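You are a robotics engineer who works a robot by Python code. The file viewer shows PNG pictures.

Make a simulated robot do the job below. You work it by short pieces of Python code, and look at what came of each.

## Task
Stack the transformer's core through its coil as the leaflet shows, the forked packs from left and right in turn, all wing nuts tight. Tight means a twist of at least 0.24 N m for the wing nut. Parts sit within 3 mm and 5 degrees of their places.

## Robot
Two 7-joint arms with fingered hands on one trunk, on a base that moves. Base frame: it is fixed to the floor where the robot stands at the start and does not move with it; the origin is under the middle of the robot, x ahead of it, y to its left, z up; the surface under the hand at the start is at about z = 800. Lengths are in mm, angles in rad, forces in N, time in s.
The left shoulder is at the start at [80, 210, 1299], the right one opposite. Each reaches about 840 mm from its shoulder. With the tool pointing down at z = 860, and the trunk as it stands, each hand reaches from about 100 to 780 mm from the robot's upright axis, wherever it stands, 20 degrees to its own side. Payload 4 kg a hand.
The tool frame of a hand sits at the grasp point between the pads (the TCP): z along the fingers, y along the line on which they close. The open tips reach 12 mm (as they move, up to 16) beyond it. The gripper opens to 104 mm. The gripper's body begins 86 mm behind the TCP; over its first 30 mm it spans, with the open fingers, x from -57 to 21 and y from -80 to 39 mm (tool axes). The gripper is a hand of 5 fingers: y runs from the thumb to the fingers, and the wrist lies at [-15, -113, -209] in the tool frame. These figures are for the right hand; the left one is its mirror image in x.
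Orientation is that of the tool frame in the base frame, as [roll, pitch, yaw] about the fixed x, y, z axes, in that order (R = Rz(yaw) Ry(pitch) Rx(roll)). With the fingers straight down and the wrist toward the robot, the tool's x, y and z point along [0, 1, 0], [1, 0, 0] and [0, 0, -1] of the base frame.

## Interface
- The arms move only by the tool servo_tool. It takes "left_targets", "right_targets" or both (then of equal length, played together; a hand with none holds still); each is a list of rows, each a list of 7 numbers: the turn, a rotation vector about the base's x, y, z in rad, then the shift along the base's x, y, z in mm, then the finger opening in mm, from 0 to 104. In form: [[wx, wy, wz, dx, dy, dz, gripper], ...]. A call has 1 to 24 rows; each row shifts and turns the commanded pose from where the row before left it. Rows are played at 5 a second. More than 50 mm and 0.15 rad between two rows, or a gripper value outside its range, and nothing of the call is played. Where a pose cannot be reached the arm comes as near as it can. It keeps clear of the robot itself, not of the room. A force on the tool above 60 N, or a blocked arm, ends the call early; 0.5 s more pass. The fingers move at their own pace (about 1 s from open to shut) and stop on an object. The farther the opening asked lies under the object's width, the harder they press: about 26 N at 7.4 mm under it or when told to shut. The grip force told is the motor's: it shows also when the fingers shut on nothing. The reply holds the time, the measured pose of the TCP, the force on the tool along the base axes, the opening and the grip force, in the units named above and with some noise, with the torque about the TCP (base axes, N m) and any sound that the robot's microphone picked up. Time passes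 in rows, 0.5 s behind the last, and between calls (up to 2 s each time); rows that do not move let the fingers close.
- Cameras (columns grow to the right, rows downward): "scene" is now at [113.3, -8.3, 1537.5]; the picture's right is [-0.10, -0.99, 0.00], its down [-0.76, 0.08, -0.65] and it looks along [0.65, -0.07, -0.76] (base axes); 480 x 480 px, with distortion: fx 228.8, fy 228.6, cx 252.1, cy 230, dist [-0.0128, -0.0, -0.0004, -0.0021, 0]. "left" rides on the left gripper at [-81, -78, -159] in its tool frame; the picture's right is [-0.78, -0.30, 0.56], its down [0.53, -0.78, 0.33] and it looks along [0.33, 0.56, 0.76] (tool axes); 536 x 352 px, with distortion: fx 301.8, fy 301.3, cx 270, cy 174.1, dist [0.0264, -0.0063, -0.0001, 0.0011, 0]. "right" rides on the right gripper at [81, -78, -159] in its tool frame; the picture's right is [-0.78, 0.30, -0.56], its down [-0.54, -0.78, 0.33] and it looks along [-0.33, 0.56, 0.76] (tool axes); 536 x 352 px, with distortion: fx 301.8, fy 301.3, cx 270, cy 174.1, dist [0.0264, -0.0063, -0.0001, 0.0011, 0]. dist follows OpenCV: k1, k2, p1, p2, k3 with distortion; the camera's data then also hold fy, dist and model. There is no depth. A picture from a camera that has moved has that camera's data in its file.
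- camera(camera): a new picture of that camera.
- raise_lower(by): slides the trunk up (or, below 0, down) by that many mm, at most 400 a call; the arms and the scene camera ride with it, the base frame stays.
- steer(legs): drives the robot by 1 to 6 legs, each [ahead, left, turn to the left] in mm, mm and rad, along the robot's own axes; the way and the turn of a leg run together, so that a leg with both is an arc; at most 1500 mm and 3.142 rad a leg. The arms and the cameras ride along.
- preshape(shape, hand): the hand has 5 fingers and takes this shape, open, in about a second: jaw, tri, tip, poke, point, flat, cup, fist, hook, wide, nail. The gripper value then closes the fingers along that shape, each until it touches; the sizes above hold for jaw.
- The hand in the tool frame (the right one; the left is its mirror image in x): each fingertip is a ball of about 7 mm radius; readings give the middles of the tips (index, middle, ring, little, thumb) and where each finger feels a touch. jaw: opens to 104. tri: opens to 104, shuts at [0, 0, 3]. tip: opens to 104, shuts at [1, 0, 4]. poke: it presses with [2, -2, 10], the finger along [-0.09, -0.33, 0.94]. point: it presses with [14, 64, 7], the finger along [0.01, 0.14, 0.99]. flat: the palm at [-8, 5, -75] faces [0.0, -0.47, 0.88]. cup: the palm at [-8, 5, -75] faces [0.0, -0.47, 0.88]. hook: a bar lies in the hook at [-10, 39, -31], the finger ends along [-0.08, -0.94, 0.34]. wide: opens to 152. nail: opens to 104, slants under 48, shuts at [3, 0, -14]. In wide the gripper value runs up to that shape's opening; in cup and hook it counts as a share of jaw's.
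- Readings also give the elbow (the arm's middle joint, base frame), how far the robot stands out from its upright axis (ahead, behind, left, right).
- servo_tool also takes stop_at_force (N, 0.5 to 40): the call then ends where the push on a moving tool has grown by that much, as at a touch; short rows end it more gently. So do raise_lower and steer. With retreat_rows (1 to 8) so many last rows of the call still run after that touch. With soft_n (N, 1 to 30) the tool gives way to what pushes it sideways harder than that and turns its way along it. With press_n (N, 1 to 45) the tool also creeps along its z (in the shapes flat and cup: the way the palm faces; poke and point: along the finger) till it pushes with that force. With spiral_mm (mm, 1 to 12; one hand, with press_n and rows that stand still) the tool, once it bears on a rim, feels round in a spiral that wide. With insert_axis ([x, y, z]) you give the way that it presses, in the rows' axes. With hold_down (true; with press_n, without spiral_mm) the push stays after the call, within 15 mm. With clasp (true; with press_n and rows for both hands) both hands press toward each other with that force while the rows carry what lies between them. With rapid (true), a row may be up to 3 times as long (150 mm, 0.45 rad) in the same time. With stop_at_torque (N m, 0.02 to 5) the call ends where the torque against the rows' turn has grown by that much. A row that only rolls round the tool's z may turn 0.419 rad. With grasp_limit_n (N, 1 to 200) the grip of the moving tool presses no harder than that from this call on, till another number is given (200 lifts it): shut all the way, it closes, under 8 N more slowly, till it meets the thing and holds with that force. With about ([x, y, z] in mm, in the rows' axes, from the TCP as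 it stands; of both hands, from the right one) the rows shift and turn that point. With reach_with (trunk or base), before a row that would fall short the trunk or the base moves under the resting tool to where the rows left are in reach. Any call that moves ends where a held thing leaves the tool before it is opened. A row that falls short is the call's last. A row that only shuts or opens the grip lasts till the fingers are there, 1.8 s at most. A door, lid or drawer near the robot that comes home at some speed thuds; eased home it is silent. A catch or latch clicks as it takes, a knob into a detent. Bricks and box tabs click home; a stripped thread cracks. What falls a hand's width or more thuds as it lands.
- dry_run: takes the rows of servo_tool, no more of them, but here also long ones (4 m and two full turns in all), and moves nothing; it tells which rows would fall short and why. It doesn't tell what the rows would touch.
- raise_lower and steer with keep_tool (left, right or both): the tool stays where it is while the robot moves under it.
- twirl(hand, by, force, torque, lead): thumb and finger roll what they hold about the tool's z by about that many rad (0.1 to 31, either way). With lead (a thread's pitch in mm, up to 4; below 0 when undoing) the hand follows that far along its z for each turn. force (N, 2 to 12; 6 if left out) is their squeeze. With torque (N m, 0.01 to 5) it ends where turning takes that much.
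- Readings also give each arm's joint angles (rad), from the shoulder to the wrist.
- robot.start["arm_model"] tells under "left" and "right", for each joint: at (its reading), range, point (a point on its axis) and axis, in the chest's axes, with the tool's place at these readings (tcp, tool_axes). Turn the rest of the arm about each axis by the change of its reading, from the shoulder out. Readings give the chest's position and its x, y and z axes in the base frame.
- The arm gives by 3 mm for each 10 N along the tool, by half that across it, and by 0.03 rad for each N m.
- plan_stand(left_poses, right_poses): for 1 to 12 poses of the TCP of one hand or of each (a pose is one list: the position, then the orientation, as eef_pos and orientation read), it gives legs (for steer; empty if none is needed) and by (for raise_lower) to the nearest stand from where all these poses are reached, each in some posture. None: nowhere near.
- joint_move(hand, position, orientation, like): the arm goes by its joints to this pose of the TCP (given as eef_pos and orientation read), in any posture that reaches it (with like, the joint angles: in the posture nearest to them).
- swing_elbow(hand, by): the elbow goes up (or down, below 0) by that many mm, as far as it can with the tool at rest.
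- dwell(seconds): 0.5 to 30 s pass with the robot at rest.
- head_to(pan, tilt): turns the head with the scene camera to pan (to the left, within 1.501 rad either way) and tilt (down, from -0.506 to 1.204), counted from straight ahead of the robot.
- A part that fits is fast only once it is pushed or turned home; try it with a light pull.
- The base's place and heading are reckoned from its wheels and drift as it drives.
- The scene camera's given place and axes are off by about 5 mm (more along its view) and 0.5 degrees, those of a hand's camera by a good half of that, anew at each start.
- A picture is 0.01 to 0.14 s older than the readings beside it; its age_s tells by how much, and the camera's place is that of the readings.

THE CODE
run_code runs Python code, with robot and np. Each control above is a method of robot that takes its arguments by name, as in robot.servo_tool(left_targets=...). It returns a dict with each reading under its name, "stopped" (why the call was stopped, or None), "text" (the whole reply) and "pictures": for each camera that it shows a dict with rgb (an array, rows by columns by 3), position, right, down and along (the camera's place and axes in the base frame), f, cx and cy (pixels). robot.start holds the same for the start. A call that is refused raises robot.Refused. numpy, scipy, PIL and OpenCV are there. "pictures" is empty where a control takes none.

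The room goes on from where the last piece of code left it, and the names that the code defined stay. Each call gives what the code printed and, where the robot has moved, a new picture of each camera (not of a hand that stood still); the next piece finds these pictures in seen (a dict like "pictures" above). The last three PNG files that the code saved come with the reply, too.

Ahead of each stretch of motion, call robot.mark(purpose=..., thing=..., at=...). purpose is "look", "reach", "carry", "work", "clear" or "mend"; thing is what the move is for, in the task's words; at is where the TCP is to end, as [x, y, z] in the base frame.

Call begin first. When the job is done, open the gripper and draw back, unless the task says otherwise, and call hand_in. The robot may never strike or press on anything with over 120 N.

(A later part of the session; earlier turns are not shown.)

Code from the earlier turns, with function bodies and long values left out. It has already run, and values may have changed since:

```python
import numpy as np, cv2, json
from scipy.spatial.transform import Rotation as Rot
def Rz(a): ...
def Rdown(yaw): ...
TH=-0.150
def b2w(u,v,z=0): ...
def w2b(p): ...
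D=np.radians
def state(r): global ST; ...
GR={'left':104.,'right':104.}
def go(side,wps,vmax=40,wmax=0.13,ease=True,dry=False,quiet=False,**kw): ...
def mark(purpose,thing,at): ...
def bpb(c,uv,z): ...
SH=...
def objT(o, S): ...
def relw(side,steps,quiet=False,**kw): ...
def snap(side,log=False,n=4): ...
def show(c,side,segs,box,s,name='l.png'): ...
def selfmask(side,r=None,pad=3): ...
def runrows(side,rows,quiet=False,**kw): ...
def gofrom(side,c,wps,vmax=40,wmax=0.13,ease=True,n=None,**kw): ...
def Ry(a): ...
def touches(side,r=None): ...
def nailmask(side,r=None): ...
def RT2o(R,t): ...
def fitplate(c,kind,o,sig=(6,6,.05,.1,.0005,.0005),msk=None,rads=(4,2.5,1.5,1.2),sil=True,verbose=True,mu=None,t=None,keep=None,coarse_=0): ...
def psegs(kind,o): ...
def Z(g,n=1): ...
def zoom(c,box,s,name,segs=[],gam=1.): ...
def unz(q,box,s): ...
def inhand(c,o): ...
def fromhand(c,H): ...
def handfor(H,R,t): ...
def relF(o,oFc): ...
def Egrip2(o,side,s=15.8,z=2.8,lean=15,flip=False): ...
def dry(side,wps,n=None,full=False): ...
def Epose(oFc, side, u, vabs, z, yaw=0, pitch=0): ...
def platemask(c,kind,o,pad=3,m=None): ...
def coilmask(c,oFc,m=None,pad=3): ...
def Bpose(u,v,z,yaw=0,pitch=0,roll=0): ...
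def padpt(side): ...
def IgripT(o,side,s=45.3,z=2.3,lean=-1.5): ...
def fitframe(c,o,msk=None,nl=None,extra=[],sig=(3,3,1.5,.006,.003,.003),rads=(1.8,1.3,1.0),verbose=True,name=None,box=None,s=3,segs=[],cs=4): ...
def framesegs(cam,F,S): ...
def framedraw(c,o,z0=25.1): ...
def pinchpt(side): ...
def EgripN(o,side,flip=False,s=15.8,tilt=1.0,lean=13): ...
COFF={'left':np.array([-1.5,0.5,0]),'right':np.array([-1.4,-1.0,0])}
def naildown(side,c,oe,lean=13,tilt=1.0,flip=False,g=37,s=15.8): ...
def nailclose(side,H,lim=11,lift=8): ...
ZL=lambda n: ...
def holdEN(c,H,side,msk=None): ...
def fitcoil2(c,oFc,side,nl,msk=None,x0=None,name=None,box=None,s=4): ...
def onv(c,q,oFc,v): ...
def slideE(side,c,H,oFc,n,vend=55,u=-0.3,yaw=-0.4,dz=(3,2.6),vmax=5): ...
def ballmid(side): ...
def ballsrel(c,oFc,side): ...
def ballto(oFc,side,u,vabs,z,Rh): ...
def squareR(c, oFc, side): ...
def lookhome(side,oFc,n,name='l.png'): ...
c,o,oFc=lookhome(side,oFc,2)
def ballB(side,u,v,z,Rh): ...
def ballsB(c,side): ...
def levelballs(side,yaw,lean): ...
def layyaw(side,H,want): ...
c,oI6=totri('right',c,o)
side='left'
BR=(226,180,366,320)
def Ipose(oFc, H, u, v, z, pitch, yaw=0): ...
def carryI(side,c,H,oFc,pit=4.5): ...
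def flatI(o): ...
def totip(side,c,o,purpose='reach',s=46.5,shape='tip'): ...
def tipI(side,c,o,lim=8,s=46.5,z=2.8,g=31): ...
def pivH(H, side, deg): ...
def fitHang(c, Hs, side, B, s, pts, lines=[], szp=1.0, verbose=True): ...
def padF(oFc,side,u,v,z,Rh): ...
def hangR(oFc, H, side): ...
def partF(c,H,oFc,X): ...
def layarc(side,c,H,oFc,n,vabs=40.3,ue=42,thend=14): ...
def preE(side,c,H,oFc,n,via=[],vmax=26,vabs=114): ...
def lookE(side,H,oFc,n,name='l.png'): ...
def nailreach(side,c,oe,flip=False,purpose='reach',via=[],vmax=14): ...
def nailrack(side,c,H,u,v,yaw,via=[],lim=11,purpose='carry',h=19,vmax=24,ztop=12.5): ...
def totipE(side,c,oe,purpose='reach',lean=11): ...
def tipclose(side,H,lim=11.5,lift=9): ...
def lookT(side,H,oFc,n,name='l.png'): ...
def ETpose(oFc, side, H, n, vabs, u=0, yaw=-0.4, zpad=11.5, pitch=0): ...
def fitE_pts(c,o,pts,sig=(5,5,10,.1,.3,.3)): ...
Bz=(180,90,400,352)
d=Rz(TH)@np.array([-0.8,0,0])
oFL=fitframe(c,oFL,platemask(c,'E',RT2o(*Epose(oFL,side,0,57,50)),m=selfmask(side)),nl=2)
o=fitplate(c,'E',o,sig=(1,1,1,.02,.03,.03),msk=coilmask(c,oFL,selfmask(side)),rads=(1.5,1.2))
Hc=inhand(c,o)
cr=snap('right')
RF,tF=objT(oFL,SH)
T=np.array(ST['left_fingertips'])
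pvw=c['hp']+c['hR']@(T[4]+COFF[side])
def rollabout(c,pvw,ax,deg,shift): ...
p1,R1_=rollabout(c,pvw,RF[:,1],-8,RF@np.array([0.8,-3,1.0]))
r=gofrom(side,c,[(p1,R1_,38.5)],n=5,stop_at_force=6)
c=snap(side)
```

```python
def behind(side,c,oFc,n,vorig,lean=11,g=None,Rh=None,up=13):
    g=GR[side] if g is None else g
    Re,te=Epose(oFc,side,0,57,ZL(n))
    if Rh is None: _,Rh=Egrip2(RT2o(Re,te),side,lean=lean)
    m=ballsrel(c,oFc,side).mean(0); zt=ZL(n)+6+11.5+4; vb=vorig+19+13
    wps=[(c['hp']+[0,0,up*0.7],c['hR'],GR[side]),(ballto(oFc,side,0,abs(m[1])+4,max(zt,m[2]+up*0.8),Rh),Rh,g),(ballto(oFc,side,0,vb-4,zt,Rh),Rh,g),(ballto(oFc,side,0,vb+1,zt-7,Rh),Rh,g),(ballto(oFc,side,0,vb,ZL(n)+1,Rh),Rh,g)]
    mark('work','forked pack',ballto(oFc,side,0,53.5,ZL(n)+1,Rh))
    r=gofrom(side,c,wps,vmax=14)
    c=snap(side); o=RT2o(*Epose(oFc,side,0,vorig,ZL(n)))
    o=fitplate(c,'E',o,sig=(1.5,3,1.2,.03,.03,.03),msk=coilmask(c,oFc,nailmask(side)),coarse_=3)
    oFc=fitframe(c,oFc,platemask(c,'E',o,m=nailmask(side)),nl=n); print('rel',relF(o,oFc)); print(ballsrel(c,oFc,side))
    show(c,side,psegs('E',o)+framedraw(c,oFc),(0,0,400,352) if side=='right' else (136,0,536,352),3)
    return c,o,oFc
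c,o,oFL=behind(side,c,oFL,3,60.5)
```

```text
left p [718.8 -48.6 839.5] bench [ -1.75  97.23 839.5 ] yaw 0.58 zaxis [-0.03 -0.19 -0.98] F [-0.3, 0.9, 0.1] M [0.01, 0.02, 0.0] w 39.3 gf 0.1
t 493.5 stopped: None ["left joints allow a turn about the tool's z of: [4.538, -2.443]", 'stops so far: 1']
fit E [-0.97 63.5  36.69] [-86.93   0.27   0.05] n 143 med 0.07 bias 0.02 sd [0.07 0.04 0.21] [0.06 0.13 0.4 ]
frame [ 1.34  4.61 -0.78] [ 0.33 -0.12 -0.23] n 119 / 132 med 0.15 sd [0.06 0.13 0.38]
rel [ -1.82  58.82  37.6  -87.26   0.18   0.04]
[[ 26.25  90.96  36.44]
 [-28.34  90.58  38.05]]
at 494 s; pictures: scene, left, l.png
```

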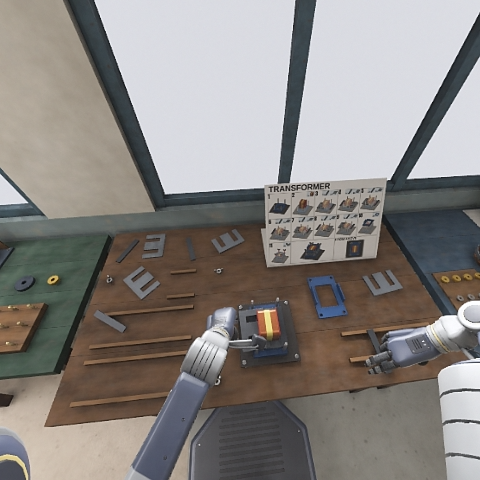

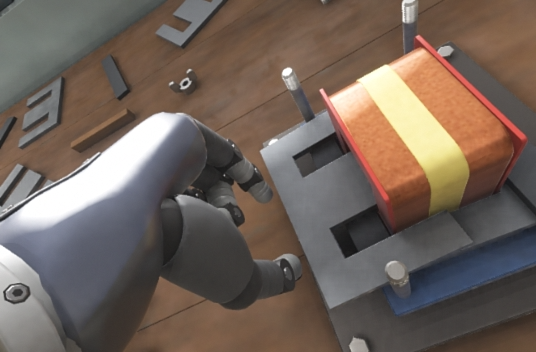

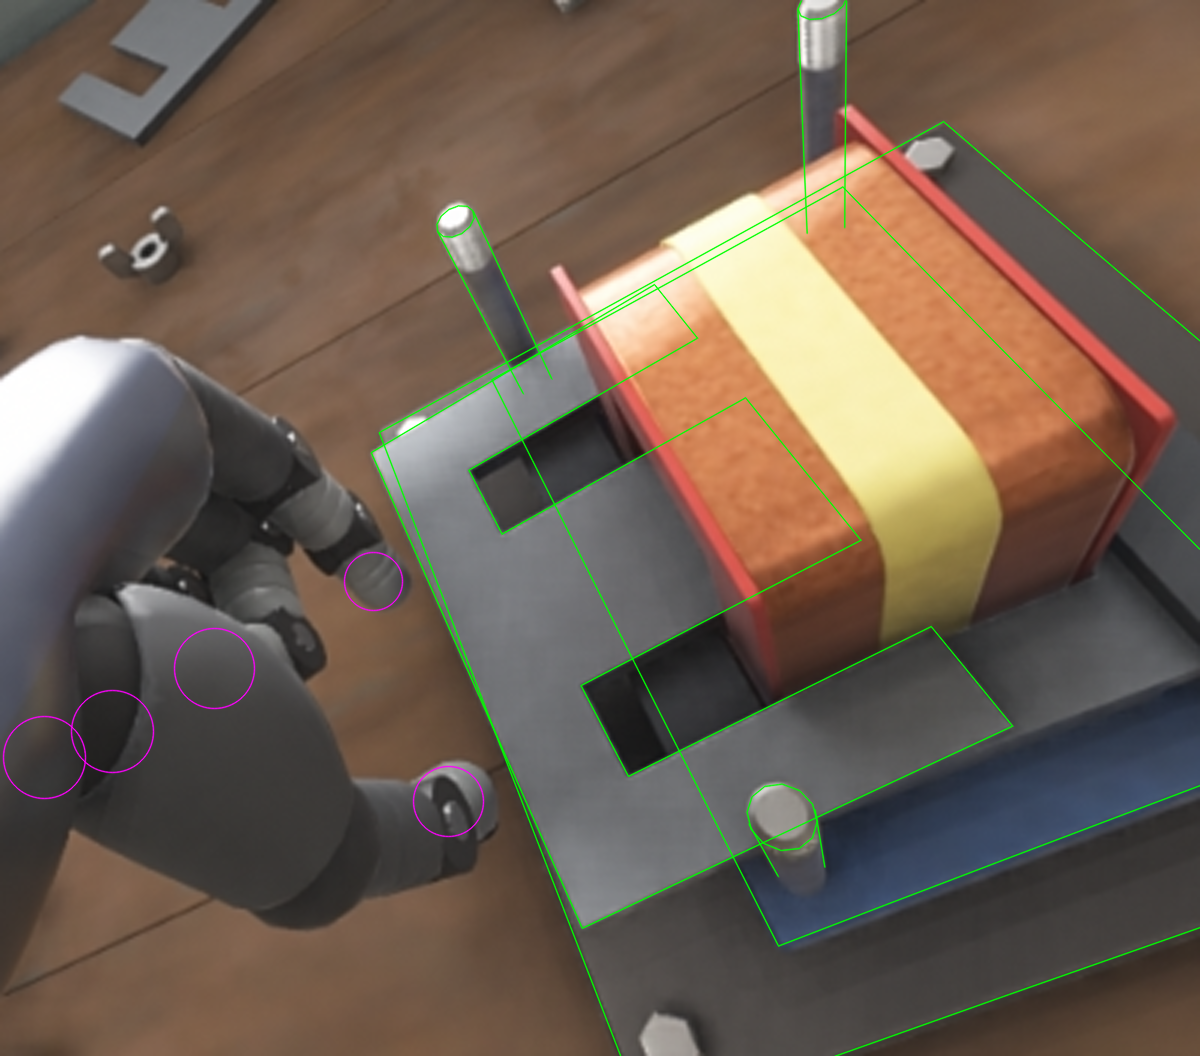

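```python
def pushhome(side,c,oFc,n,vend=53.3,lead=1.2,z=1.2,vstart=None):
    Rh,a=squareR(c,oFc,side); Rh=Rz(D(-lead if side=='left' else lead))@Rh; g=GR[side]
    v0=abs(ballsrel(c,oFc,side).mean(0)[1])
    r=gofrom(side,c,[(ballto(oFc,side,0,v0-5,ZL(n)+z,Rh),Rh,g),(ballto(oFc,side,0,vend,ZL(n)+z,Rh),Rh,g)],vmax=5,stop_at_force=6); touches(side,r)
    return r
r=pushhome(side,c,oFL,3)
c,o,oFL=lookhome(side,oFL,3)
```

```text
left p [715.  -84.1 841.4] bench [ -0.2   61.56 841.4 ] yaw -1.04 zaxis [-0.03 -0.19 -0.98] F [1.0, 1.6, 0.1] M [0.02, 0.01, -0.02] w 38.0 gf 0.0
t 498.0 stopped: None ['left_touch: [[-5.5, 26.8, 5.4], -, -, -, [-5.8, -27.1, 4.5]]', "left joints allow a turn about the tool's z of: [4.363, -1.745]", 'stops so far: 1']
  touch 0 [-5.5, 26.8, 5.4] bench [ 26.47  54.65 837.11]
  touch 4 [-5.8, -27.1, 4.5] bench [-27.42  55.5  838.13]
frame [-0.52  4.45 -0.94] [ 0.55 -0.23 -0.17] n 180 / 200 med 0.17 sd [0.05 0.07 0.23]
balls [[ 26.48  53.64  37.86]
 [-27.29  55.19  38.7 ]]
fit E [-1.14 33.61 36.15] [-90.36   0.26  -0.17] n 60 med 0.07 bias 0.06 sd [0.14 0.06 0.35] [0.08 0.18 0.28]
rel [ -0.23  29.02  37.21 -90.92   0.06   0.09]
at 498 s; pictures: scene, left, l.png
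```

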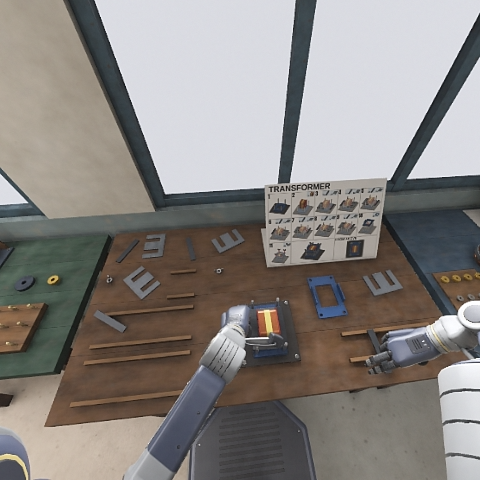

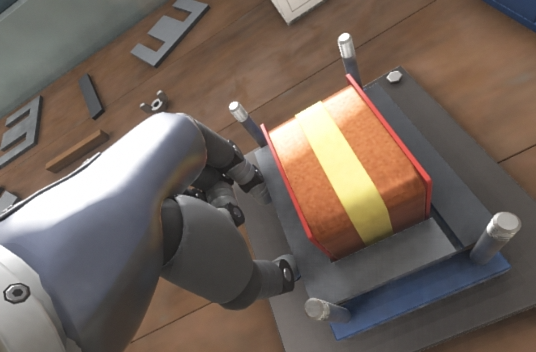

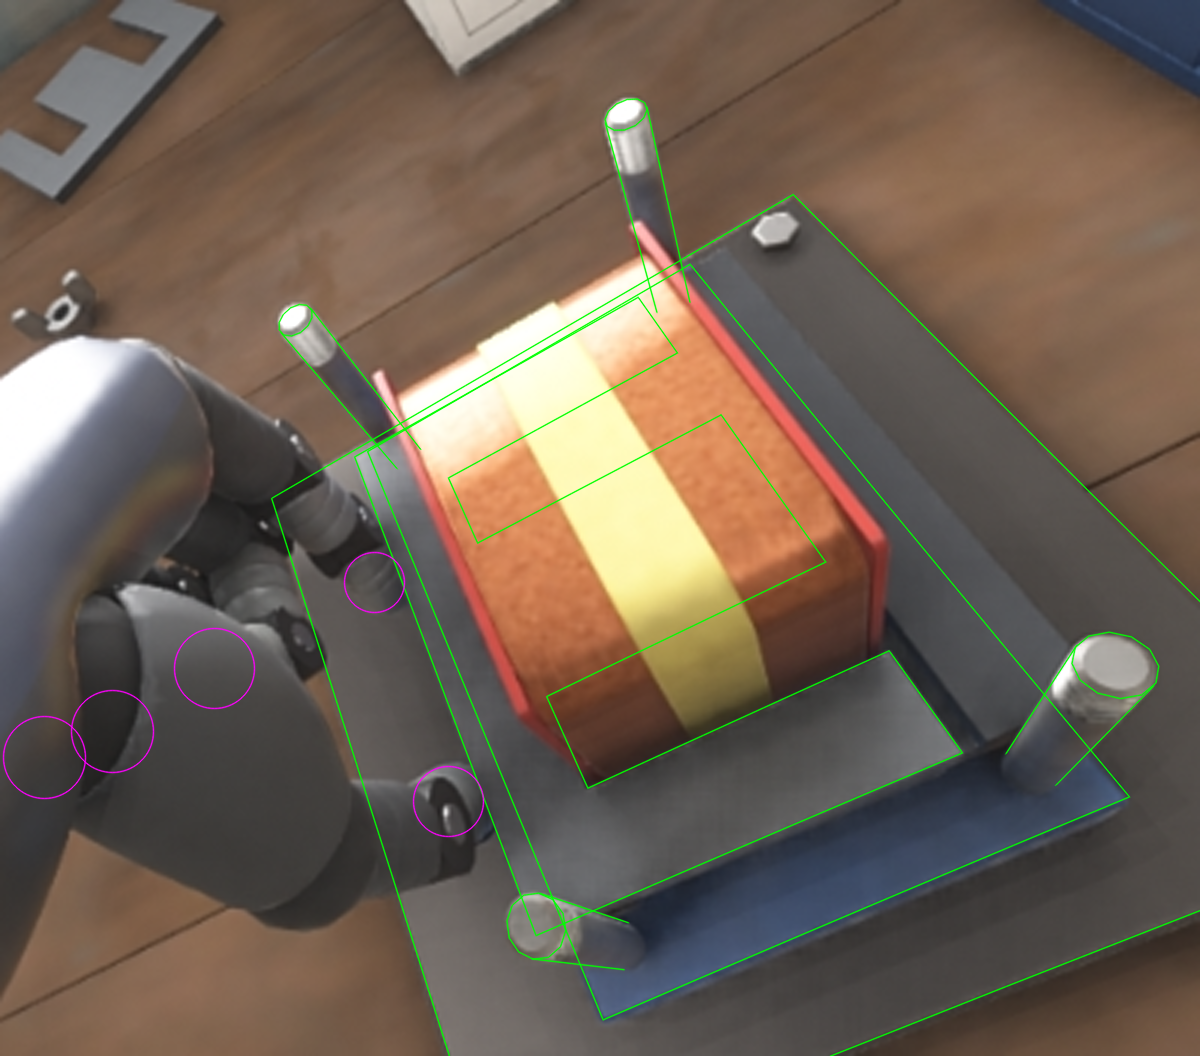

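```python
oI3=np.array([71.4,482.8,7.0,D(59.3),0,D(-7)])
def IgripEnd(o,side,e,yaw,s=46.5,z=2.8):
    # pinch at the end e (+1/-1 along the part's x), hand upright, heading nearest to yaw
    R,t=objT(o,SH); a=np.arctan2(R[1,0],R[0,0])
    ys=[a+np.pi/2,a-np.pi/2]; y=min(ys,key=lambda v:abs((np.degrees(v-TH)-yaw+180)%360-180))
    Rg=Rdown(y); return R@np.array([e*s,0,z])+t-Rg@padpt(side),Rg
pg,Rg=IgripEnd(oI3,'left',1,-30); g=GR['left']
p0=ballto(oFL,side,0,75,ZL(3)+12,c['hR'])
wps=[(b2w(25,260,880),c['hR'],31),(pg+[0,0,50],Rg,31)]
dry(side,[(p0,c['hR'],g)]+wps+[(pg,Rg,31)])
mark('clear','forked pack',p0)
r=gofrom(side,c,[(p0,c['hR'],g)],n=2,quiet=True)
mark('reach','straight pack',pg)
r=go(side,wps,vmax=45)
cl=snap('left'); oI3=fitplate(cl,'I',oI3,sig=(4,4,1,.08,.05,.03),msk=selfmask('left'),coarse_=5)
show(cl,'left',psegs('I',oI3),(136,100,436,352),3,'m.png')
side='right'
mark('reach','straight pack',IgripT(oI6,side,s=46.5,z=2.8,lean=0)[0])
r=state(robot.preshape(shape='tip',hand=side)); GR[side]=104
c=snap(side); oI6=fitplate(c,'I',oI6,sig=(4,4,.7,.1,.002,.002),msk=selfmask(side),coarse_=4)
show(c,side,psegs('I',oI6),(100,100,400,352),3)
```

```text
every row is in reach
left p [878.7 359.4 867.3] bench [ 95.38 524.54 867.3 ] yaw -30.76 zaxis [-0. -0. -1.] F [0.2, -0.3, 0.3] M [0.02, 0.02, 0.0] w 29.0 gf 0.0
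t 504.7 stopped: None ["left joints allow a turn about the tool's z of: [1.92, -4.189]", 'stops so far: 1']
fit I [ 72.54 483.64   8.22] [ 59.05 -13.36  -7.33] n 134 med 0.11 bias -0.09 sd [0.14 0.16 0.37] [0.25 0.64 1.01]
fit I [ -85.06 -304.8    12.66] [2.02 0.   0.01] n 43 med 0.13 bias 0.07 sd [0.27 0.37 0.68] [0.37 0.11 0.11]
at 506 s; pictures: scene, left, m.png, l.png
```

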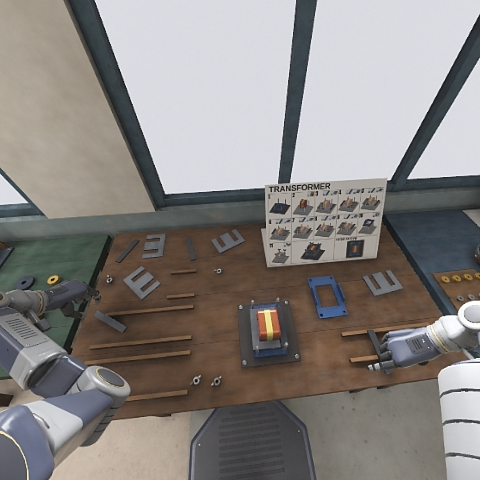

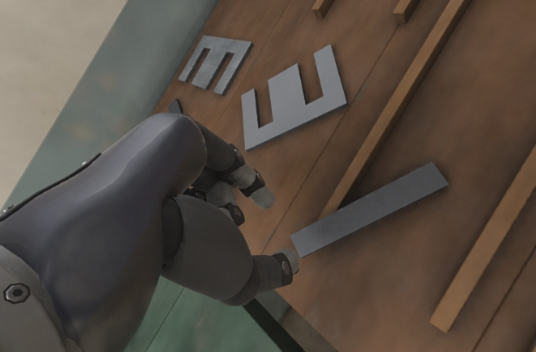

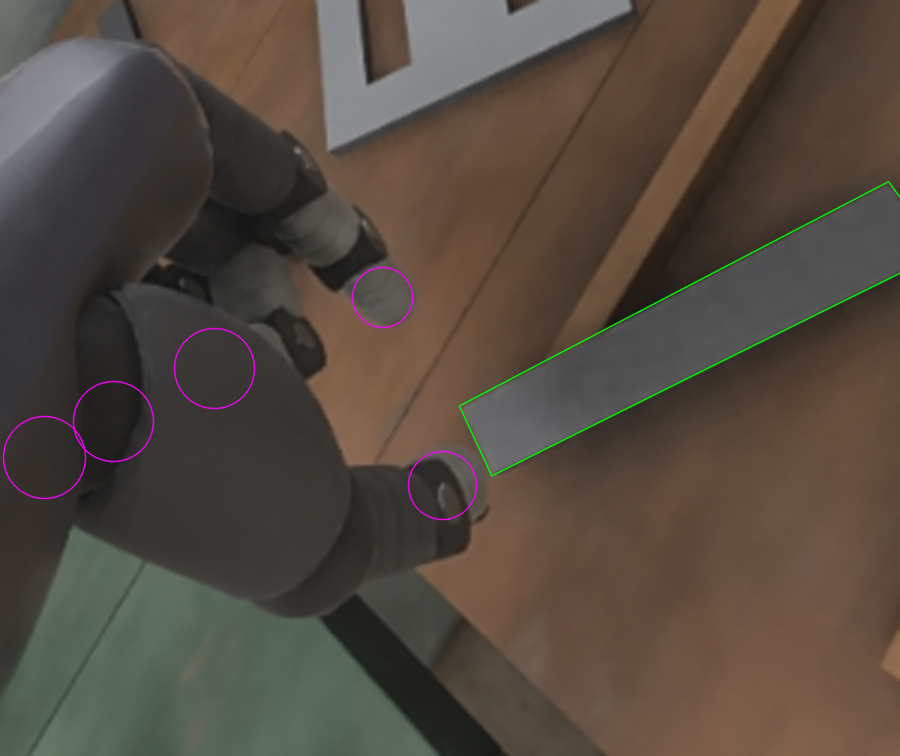

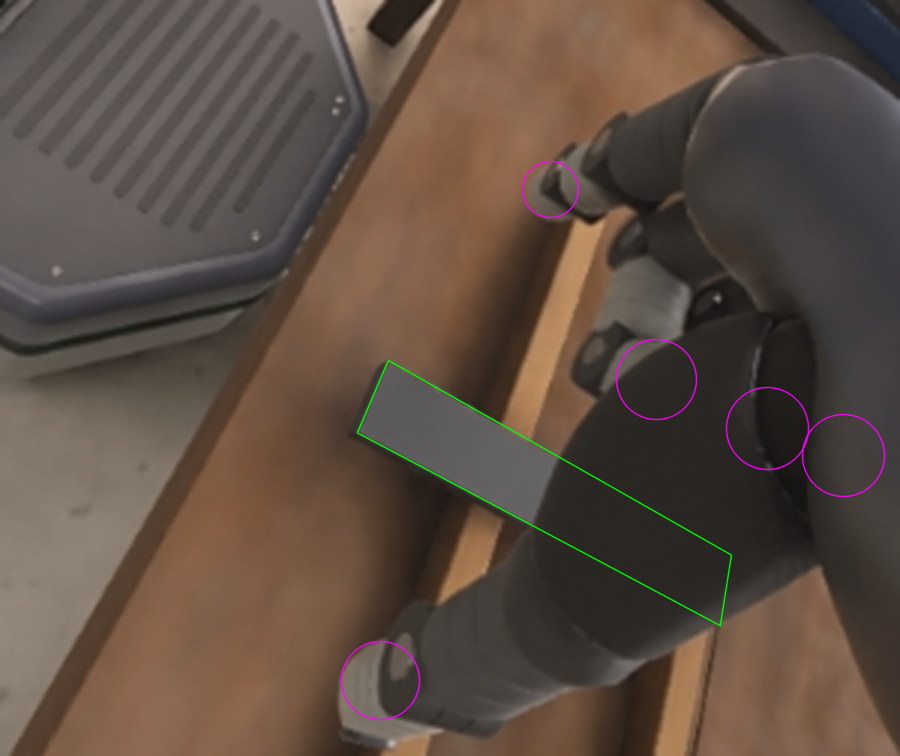

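```python
c,o,H0,r=tipI(side,c,oI6,lim=9,s=46,z=2.9)
zoom(c,BR,8,'m.png',psegs('I',o),gam=0.7)
def liftarc(side,c,o,H,ths=(8,18,28,38,48,57,65)):
    R,t=objT(o,SH); p0=H[0].T@(padpt(side)-H[1]); e=-np.sign(p0[0]); L=57.15+abs(p0[0])
    far=R@np.array([e*57.15,0,0])+t; d=R[:,0]*e; th0=-np.degrees(np.arcsin(d[2])); d[2]=0; d/=np.linalg.norm(d); Rh=c['hR']
    P=lambda th: far-d*(L*np.cos(D(th))-p0[2]*np.sin(D(th))+max(th-th0,0)*0.03)+np.array([0,0,L*np.sin(D(th))+p0[2]*np.cos(D(th))])-Rh@padpt(side)
    off=c['hp']-P(th0)
    return [(P(th)+off,Rh,0) for th in ths if th>th0+3]
pz=H0[0].T@(padpt(side)-H0[1]); ok=r[side+'_gripper_force']>7 and 1.2<pz[2]<4.2
print(ok)
if ok:
    mark('carry','straight pack',padF(oFc,side,-47,41,ZL(4)+10,c['hR']))
    wps=liftarc(side,c,o,H0); wps.append((wps[-1][0]+Rz(TH)@[8,0,16],c['hR'],0))
    r=gofrom(side,c,wps,vmax=13); print(r['right_fingertips'])
    c=snap(side); Hh=pivH(H0,side,69); BHR=(156,170,316,330)
    zoom(c,BHR,7,'l.png',psegs('I',fromhand(c,Hh)),gam=0.7)
```

```text
at end None None [[-0.2, 22.1, 4.3], [-8.0, -2.7, -47.2], [-25.5, -7.4, -55.1], [-36.0, -8.1, -60.7], [-0.1, -24.4, 3.3]]
fit I [ -84.89 -304.73   12.16] [1.75 0.   0.04] n 54 med 0.09 bias -0.02 sd [0.28 0.25 0.42] [0.11 0.11 0.11]
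left to go [-0.49 -0.09  0.36]
16.0 9.5 [[0.8, 8.8, 4.3], None, None, None, [0.1, -10.2, 3.4]] [[1.1, 12.3, 4.1], [-8.2, -2.9, -49.7], [-25.2, -6.6, -57.4], [-36.7, -8.3, -63.9], [-0.5, -16.1, 2.8]] [-0.1, -0.1, -1.3]
fit I [ -84.67 -304.83   11.98] [ 2.71 -0.48 -0.  ] n 44 med 0.14 bias -0.06 sd [0.36 0.29 0.52] [0.3  0.92 0.23]
pad in I [-46.67   0.78   3.46]
True
right p [ 551.7 -426.1  880. ] bench [-110.56 -301.    880.  ] yaw 91.8 zaxis [ 0.01  0.   -1.  ] F [-0.8, -0.2, 0.6] M [-0.01, -0.03, -0.01] w 0.9 gf 0.2
t 514.2 stopped: stopped in row 7 (right hand): the held thing left the tool; the commanded pose is now the measured one ["right joints allow a turn about the tool's z of: [2.094, -1.92]", 'stops so far: 1', 'stopped in row 7 (right hand): the held thing left the tool; the commanded pose is now the measured one']
[[1.3, 7.9, 3.8], [-9.0, -3.7, -48.1], [-24.4, -6.6, -56.3], [-36.1, -9.5, -62.3], [0.1, -10.4, 3.5]]
at 514 s; pictures: scene, right, m.png, l.png
```

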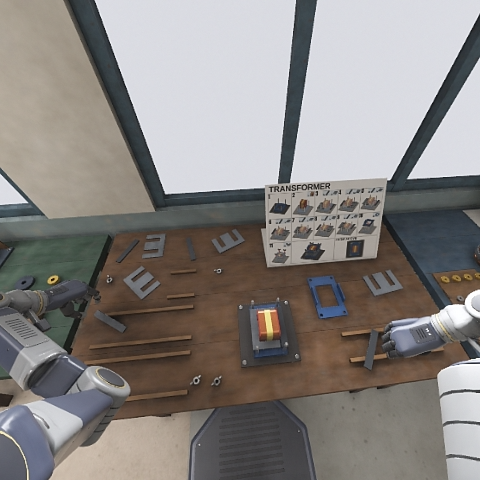

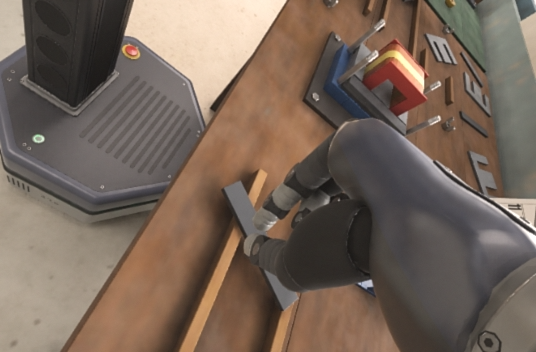

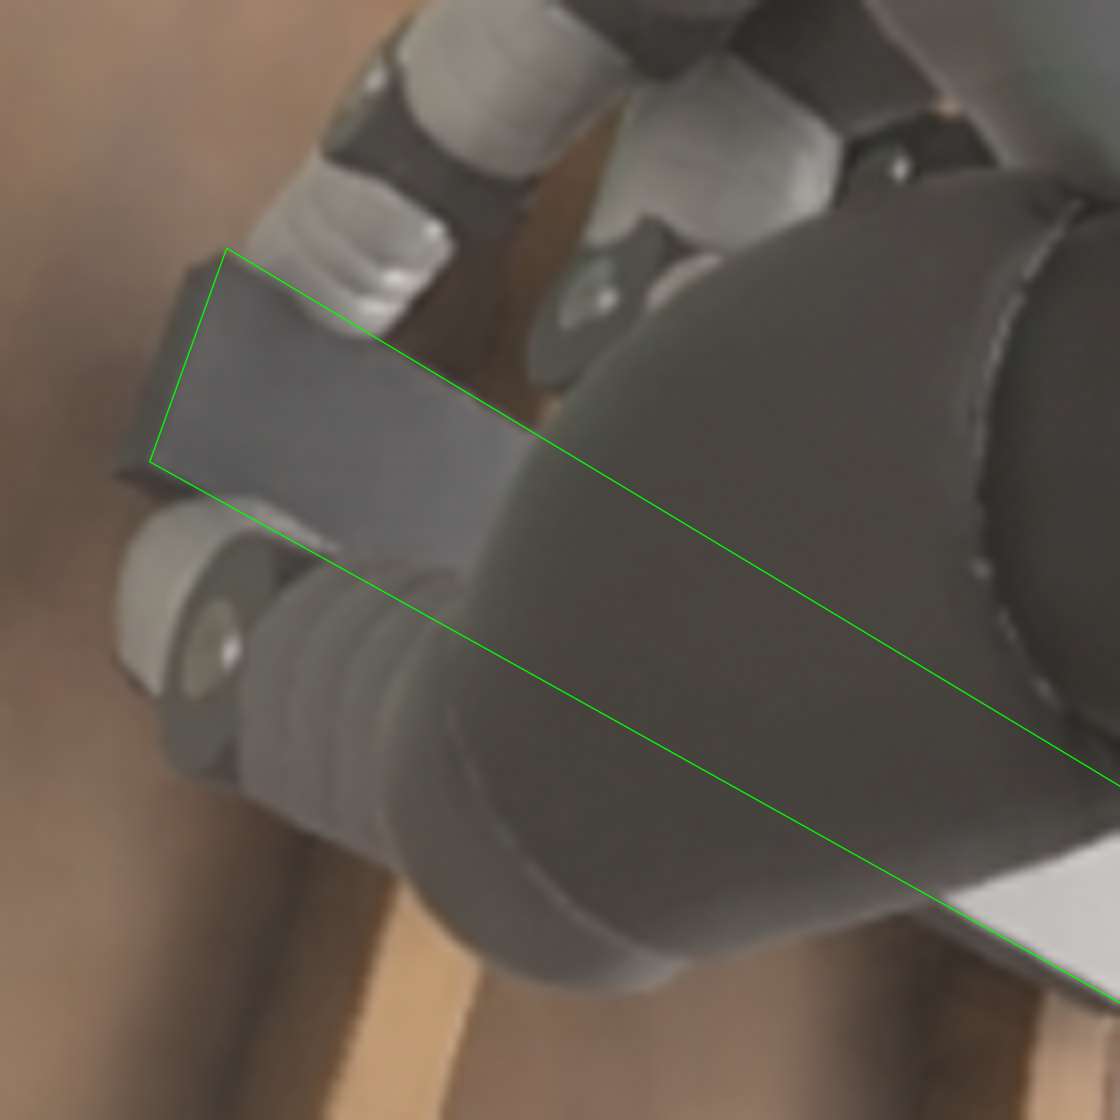

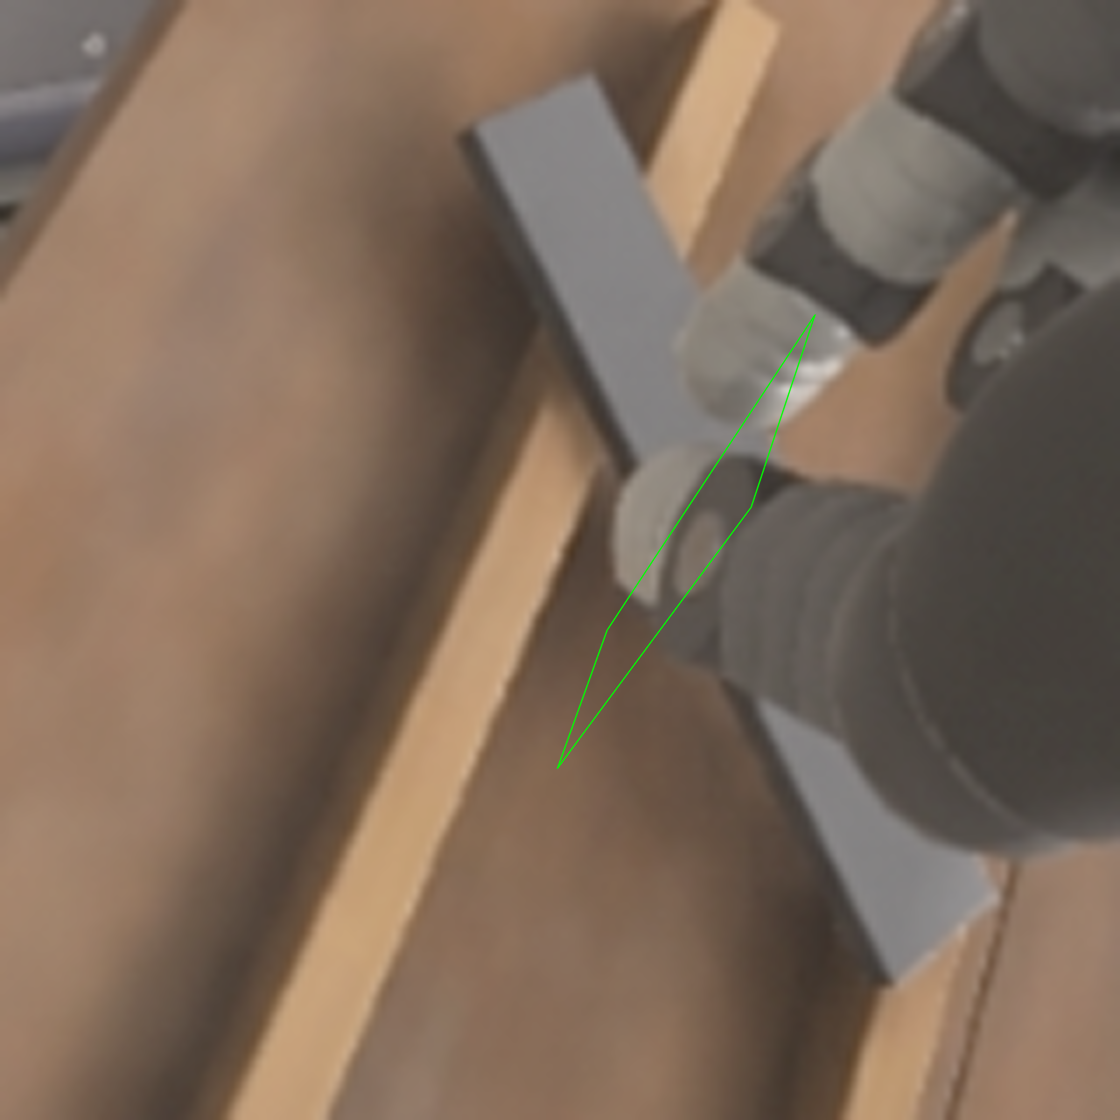

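```python
P=[bpb(c,unz(q,BHR,7),818.5) for q in ((476,124),(591,73),(893,985),(999,897))]; print(P)
cen=np.mean(P,0); d=(P[2]+P[3]-P[0]-P[1]); 
oI6=fitplate(c,'I',np.array([cen[0],cen[1],12.5,np.arctan2(d[1],d[0]),0,0]),sig=(3,3,.7,.05,.02,.02),msk=selfmask(side),coarse_=3)
show(c,side,psegs('I',oI6),(156,130,356,340),4)
pg,Rg=IgripT(oI6,side,s=46,z=2,lean=0); print(w2b(pg),w2b(pg+Rg[:,1]*22),w2b(pg-Rg[:,1]*24))
print([bpb(c,unz(q,BHR,7),812.5) for q in ((650,170),(725,190),(545,400),(600,460),(230,1118),(325,1118),(865,1110),(925,1118),(950,940))])
```

```text
[array([-130.77, -260.19,  818.5 ]), array([-120.5 , -244.86,  818.5 ]), array([ -38.59, -324.84,  818.5 ]), array([ -27.15, -309.59,  818.5 ])]
fit I [ -78.95 -284.71   12.36] [-34.44   0.86   0.61] n 55 med 0.11 bias 0.04 sd [0.27 0.33 0.55] [0.49 0.89 0.76]
[-117.39 -257.25  818.38] [-104.95 -239.1   818.71] [-130.96 -277.04  818.02]
[array([-105.65, -248.18,  812.5 ]), array([ -94.8 , -244.22,  812.5 ]), array([-105.88, -283.13,  812.5 ]), array([ -96.22, -285.96,  812.5 ]), array([-105.21, -364.66,  812.5 ]), array([ -95.89, -361.21,  812.5 ]), array([ -33.47, -337.07,  812.5 ]), array([ -24.97, -334.76,  812.5 ]), array([ -28.2 , -315.24,  812.5 ])]
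at 514 s; pictures: l.png
```

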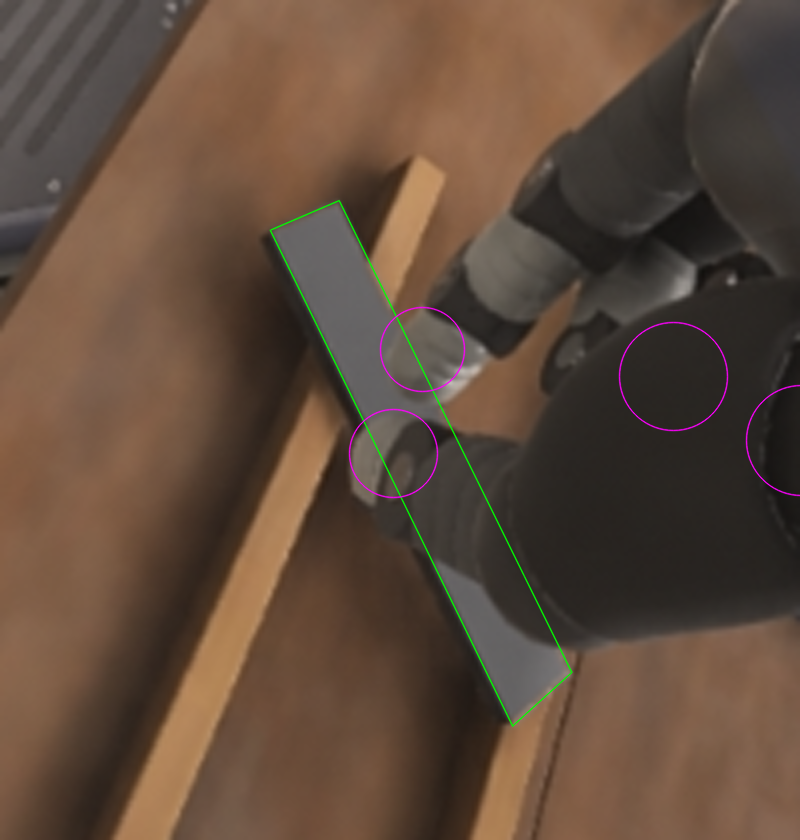

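```python
pg,Rg=IgripT(oI6,side,s=-4,z=2.2,lean=0); mark('mend','straight pack',pg)
print(w2b(pg),w2b(pg+Rg[:,1]*21),w2b(pg-Rg[:,1]*23))
r=gofrom(side,c,[(pg+[0,0,34],Rg,29),(pg+[0,0,16],Rg,29)],vmax=20,quiet=True)
c=snap(side); oI6=fitplate(c,'I',oI6,sig=(3,3,.7,.05,.01,.01),msk=selfmask(side),coarse_=3)
pg,Rg=IgripT(oI6,side,s=-4,z=2.2,lean=0)
r=gofrom(side,c,[(pg-[0,0,0.8],Rg,29)],vmax=5,stop_at_force=3); touches(side,r)
c=snap(side); oI6=fitplate(c,'I',oI6,sig=(3,3,.7,.05,.01,.01),msk=selfmask(side)); H=inhand(c,oI6); print(H[0].T@(padpt(side)-H[1]))
if not r['stopped']:
    r=runrows(side,Z(0,1),grasp_limit_n=7)
    ph,Rh=handfor(H,*Bpose(-83,-295,oI6[2]+1.0,0))
    r=gofrom(side,c,[(ph,Rh,0)],vmax=8,wmax=0.13)
    r=runrows(side,Z(29,1),quiet=True)
    c=snap(side); oI6=fitplate(c,'I',np.array([-83,-295,12.5,0,0,0.]),sig=(3,3,.7,.08,.002,.002),msk=selfmask(side),coarse_=4)
show(c,side,psegs('I',oI6),(156,130,356,340),4)
```

```text
[ -76.15 -285.52  818.05] [ -64.28 -268.2   818.36] [ -89.16 -304.49  817.7 ]
fit I [ -79.45 -285.59   12.4 ] [-34.56   0.77   0.33] n 83 med 0.15 bias 0.01 sd [0.26 0.23 0.67] [0.26 0.51 0.5 ]
right p [ 588.2 -414.6  818.5] bench [ -76.19 -284.18  818.5 ] yaw 55.24 zaxis [ 0.01  0.01 -1.  ] F [0.5, -0.7, 1.1] M [0.03, 0.02, -0.03] w 26.7 gf 0.0
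t 517.6 stopped: None ["right joints allow a turn about the tool's z of: [1.571, -2.618]", 'stops so far: 1']
fit I [ -79.   -285.33   12.47] [-34.7    0.78  -0.16] n 87 med 0.15 bias 0.06 sd [0.29 0.24 0.66] [0.25 0.48 0.46]
[ 3.03 -0.25  2.88]
right p [ 588.  -414.8  818.4] bench [ -76.36 -284.4   818.4 ] yaw 55.24 zaxis [ 0.01  0.01 -1.  ] F [-0.2, -0.3, -1.2] M [-0.03, -0.01, 0.0] w 12.0 gf 7.0
t 518.9 stopped: None ['left_mean force: [-0.1, 0.06, -0.21]', 'right_mean force: [-0.04, 0.01, 0.13]', 'right_touch: [[1.9, 8.8, 4.0], -, -, -, [-0.2, -10.2, 2.9]]', "right joints allow a turn about the tool's z of: [1.571, -2.618]", 'stops so far: 1']
right p [ 583.7 -423.4  819. ] bench [ -79.32 -293.55  819.  ] yaw 90.19 zaxis [-0.    0.01 -1.  ] F [0.0, 0.1, -0.3] M [0.0, 0.0, 0.0] w 11.6 gf 7.2
t 520.6 stopped: None ['right_touch: [[0.4, 8.5, 4.2], -, -, -, [0.3, -9.5, 4.2]]', "right joints allow a turn about the tool's z of: [2.094, -1.92]", 'stops so far: 1']
fit I [ -81.06 -296.22   12.46] [-0.47  0.    0.  ] n 82 med 0.16 bias -0.05 sd [0.14 0.33 0.66] [0.14 0.11 0.11]
at 522 s; pictures: scene, right, l.png
```

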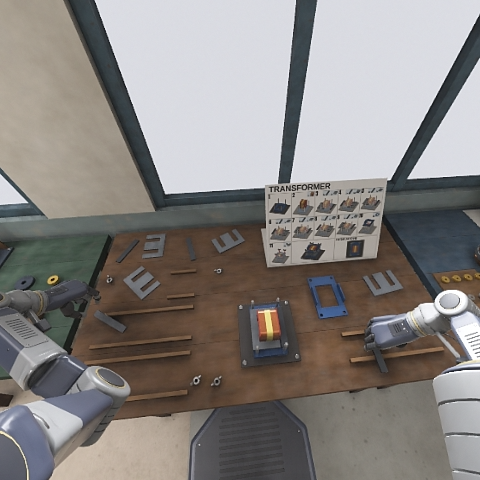

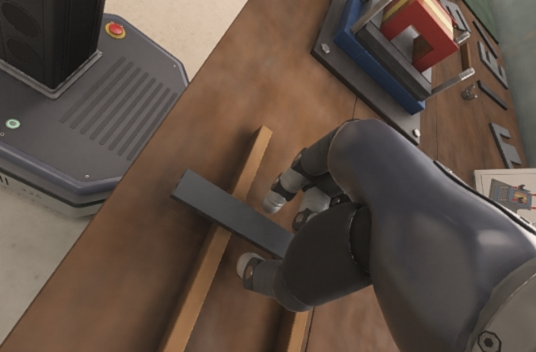

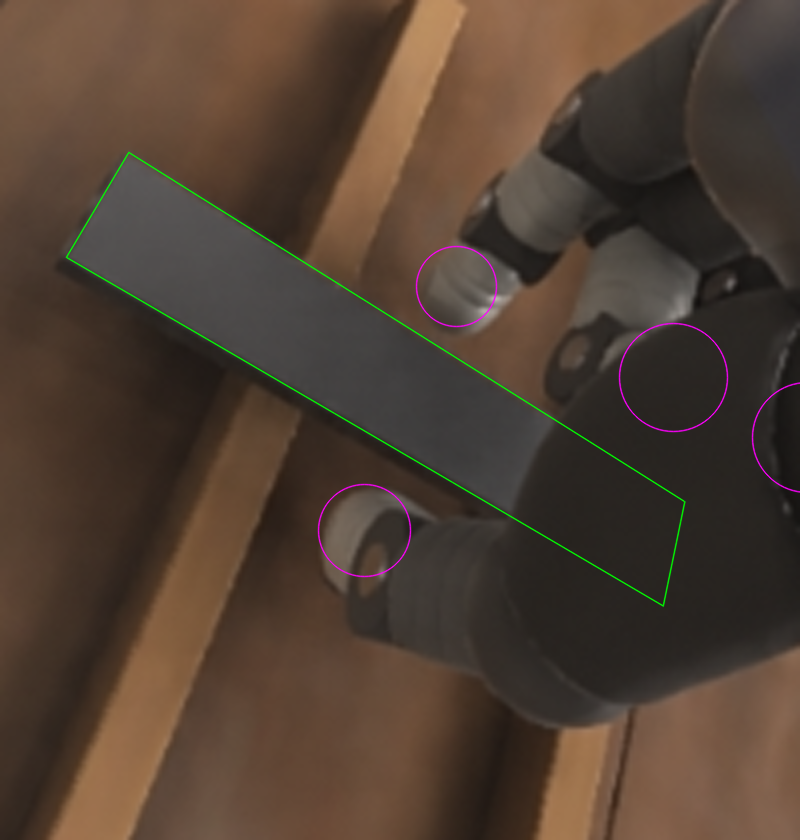

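```python
pg,Rg=IgripT(oI6,side,s=46,z=1.6,lean=0); mark('mend','straight pack',pg)
r=gofrom(side,c,[(c['hp']+[0,0,14],c['hR'],31),(pg+[0,0,16],Rg,31)],vmax=18,quiet=True)
c=snap(side)
def tipI(side,c,o,lim=9,s=46.5,z=1.8,g=31,pre=True):
    pg,Rg=IgripT(o,side,s=s,z=z,lean=0)
    r=gofrom(side,c,([(pg+[0,0,15],Rg,g)] if pre else [])+[(pg-[0,0,0.8],Rg,g)],vmax=8,stop_at_force=3,quiet=True)
    print('at end',r['stopped'],r.get(side+'_touch'),r[side+'_fingertips'])
    c=snap(side); o=fitplate(c,'I',o,sig=(3,3,.7,.05,.002,.002),msk=selfmask(side),coarse_=3)
    pg,Rg=IgripT(o,side,s=s,z=z,lean=0); d=pg-c['hp']; print('left to go',c['hR'].T@d)
    if np.linalg.norm(d)>0.6: r=runrows(side,[[0,0,0,*map(float,d),float(g)]],quiet=True)
    r=runrows(side,Z(0,1),grasp_limit_n=lim,quiet=True); print(r[side+'_gripper_width'],r[side+'_gripper_force'],r.get(side+'_touch'),r[side+'_fingertips'],r[side+'_ft_force'])
    c=snap(side); o=fitplate(c,'I',o,sig=(2,2,.7,.05,.02,.005),msk=selfmask(side)); H=inhand(c,o); print('pad in I',H[0].T@(padpt(side)-H[1]))
    return c,o,H,r
c,o,H0,r=tipI(side,c,oI6,lim=9,s=46,z=1.7,pre=False)
zoom(c,BR,8,'m.png',psegs('I',o),gam=0.7)
```

```text
at end None None [[-0.1, 22.6, 4.5], [-9.0, -4.7, -47.3], [-24.8, -7.0, -55.2], [-37.1, -7.0, -61.3], [0.4, -23.4, 3.2]]
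fit I [ -81.81 -295.76   12.53] [-0.15 -0.   -0.01] n 53 med 0.13 bias 0.06 sd [0.29 0.24 0.45] [0.11 0.11 0.11]
left to go [ 0.76 -0.18 -0.58]
14.8 9.1 [[0.6, 10.0, 4.0], None, None, None, [-0.1, -9.1, 3.5]] [[-0.1, 14.3, 3.4], [-7.6, -3.9, -53.0], [-24.8, -6.4, -60.2], [-36.3, -8.1, -67.1], [0.2, -13.6, 3.3]] [0.8, 0.1, -0.5]
fit I [ -81.67 -295.21   13.19] [-0.62 -0.59 -0.32] n 40 med 0.13 bias 0.12 sd [0.36 0.28 0.53] [0.3  0.97 0.23]
pad in I [-45.99  -1.29   2.32]
at 527 s; pictures: scene, right, m.png
```

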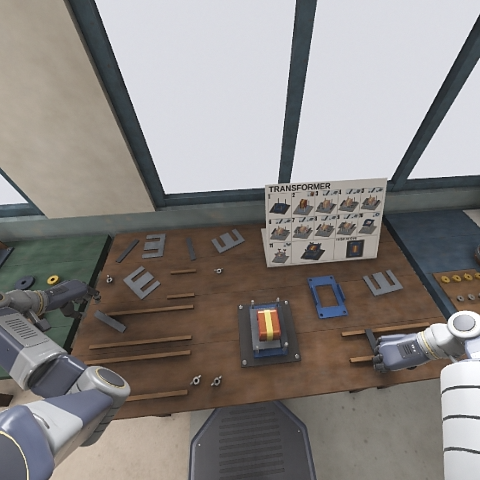

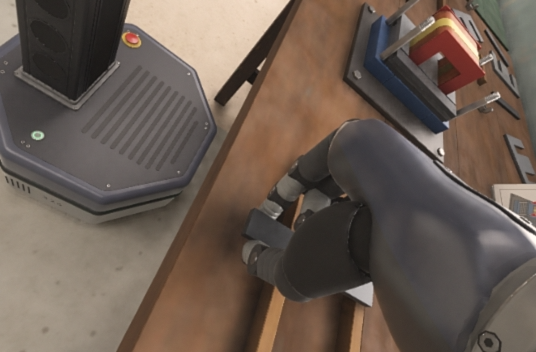

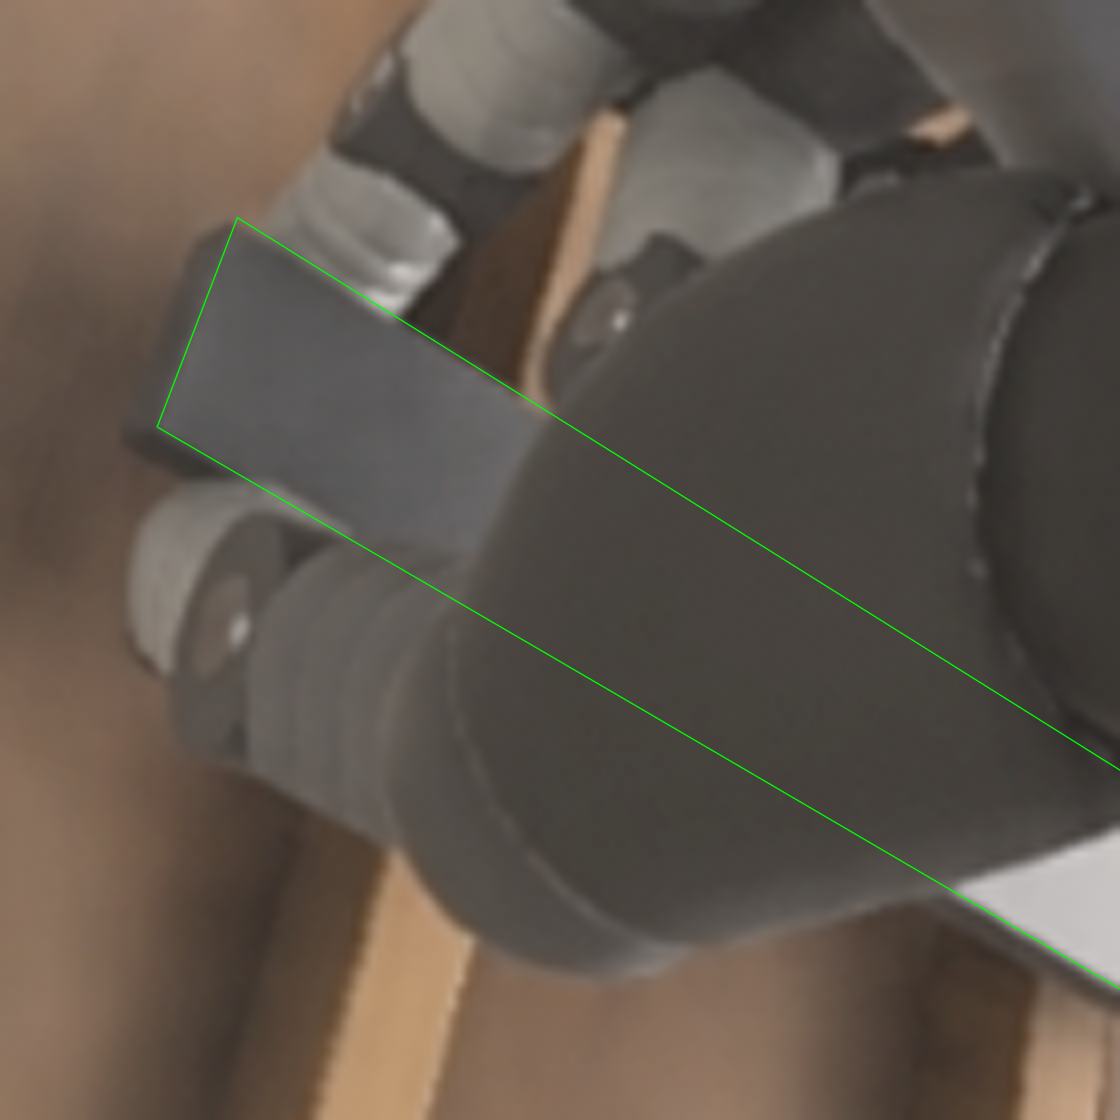

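```python
mark('carry','straight pack',padF(oFc,side,-47,41,ZL(4)+10,c['hR']))
oI6=o.copy(); c0=c
r=relw(side,[(0,0,4),(1,0,8),(1.5,0,9)]); print(r['right_fingertips'])
c=snap(side); Hs=pivH(H0,side,11.7)
zoom(c,BR,8,'m.png',psegs('I',fromhand(c,Hs)),gam=0.7)
```

```text
right p [ 537.  -416.5  838.9] bench [-126.53 -293.71  838.9 ] yaw 89.62 zaxis [-0. -0. -1.] F [0.2, 0.5, -0.5] M [-0.04, 0.01, -0.01] w 14.7 gf 9.0
t 527.9 stopped: None ['right_touch: [[-0.1, 10.4, 3.8], -, -, -, [0.4, -8.3, 3.0]]', "right joints allow a turn about the tool's z of: [1.92, -2.094]", 'stops so far: 1']
[[-0.7, 15.4, 3.6], [-8.4, -3.1, -58.9], [-26.1, -4.6, -65.0], [-37.0, -4.0, -71.3], [0.2, -13.6, 3.3]]
at 528 s; pictures: scene, right, m.png
```

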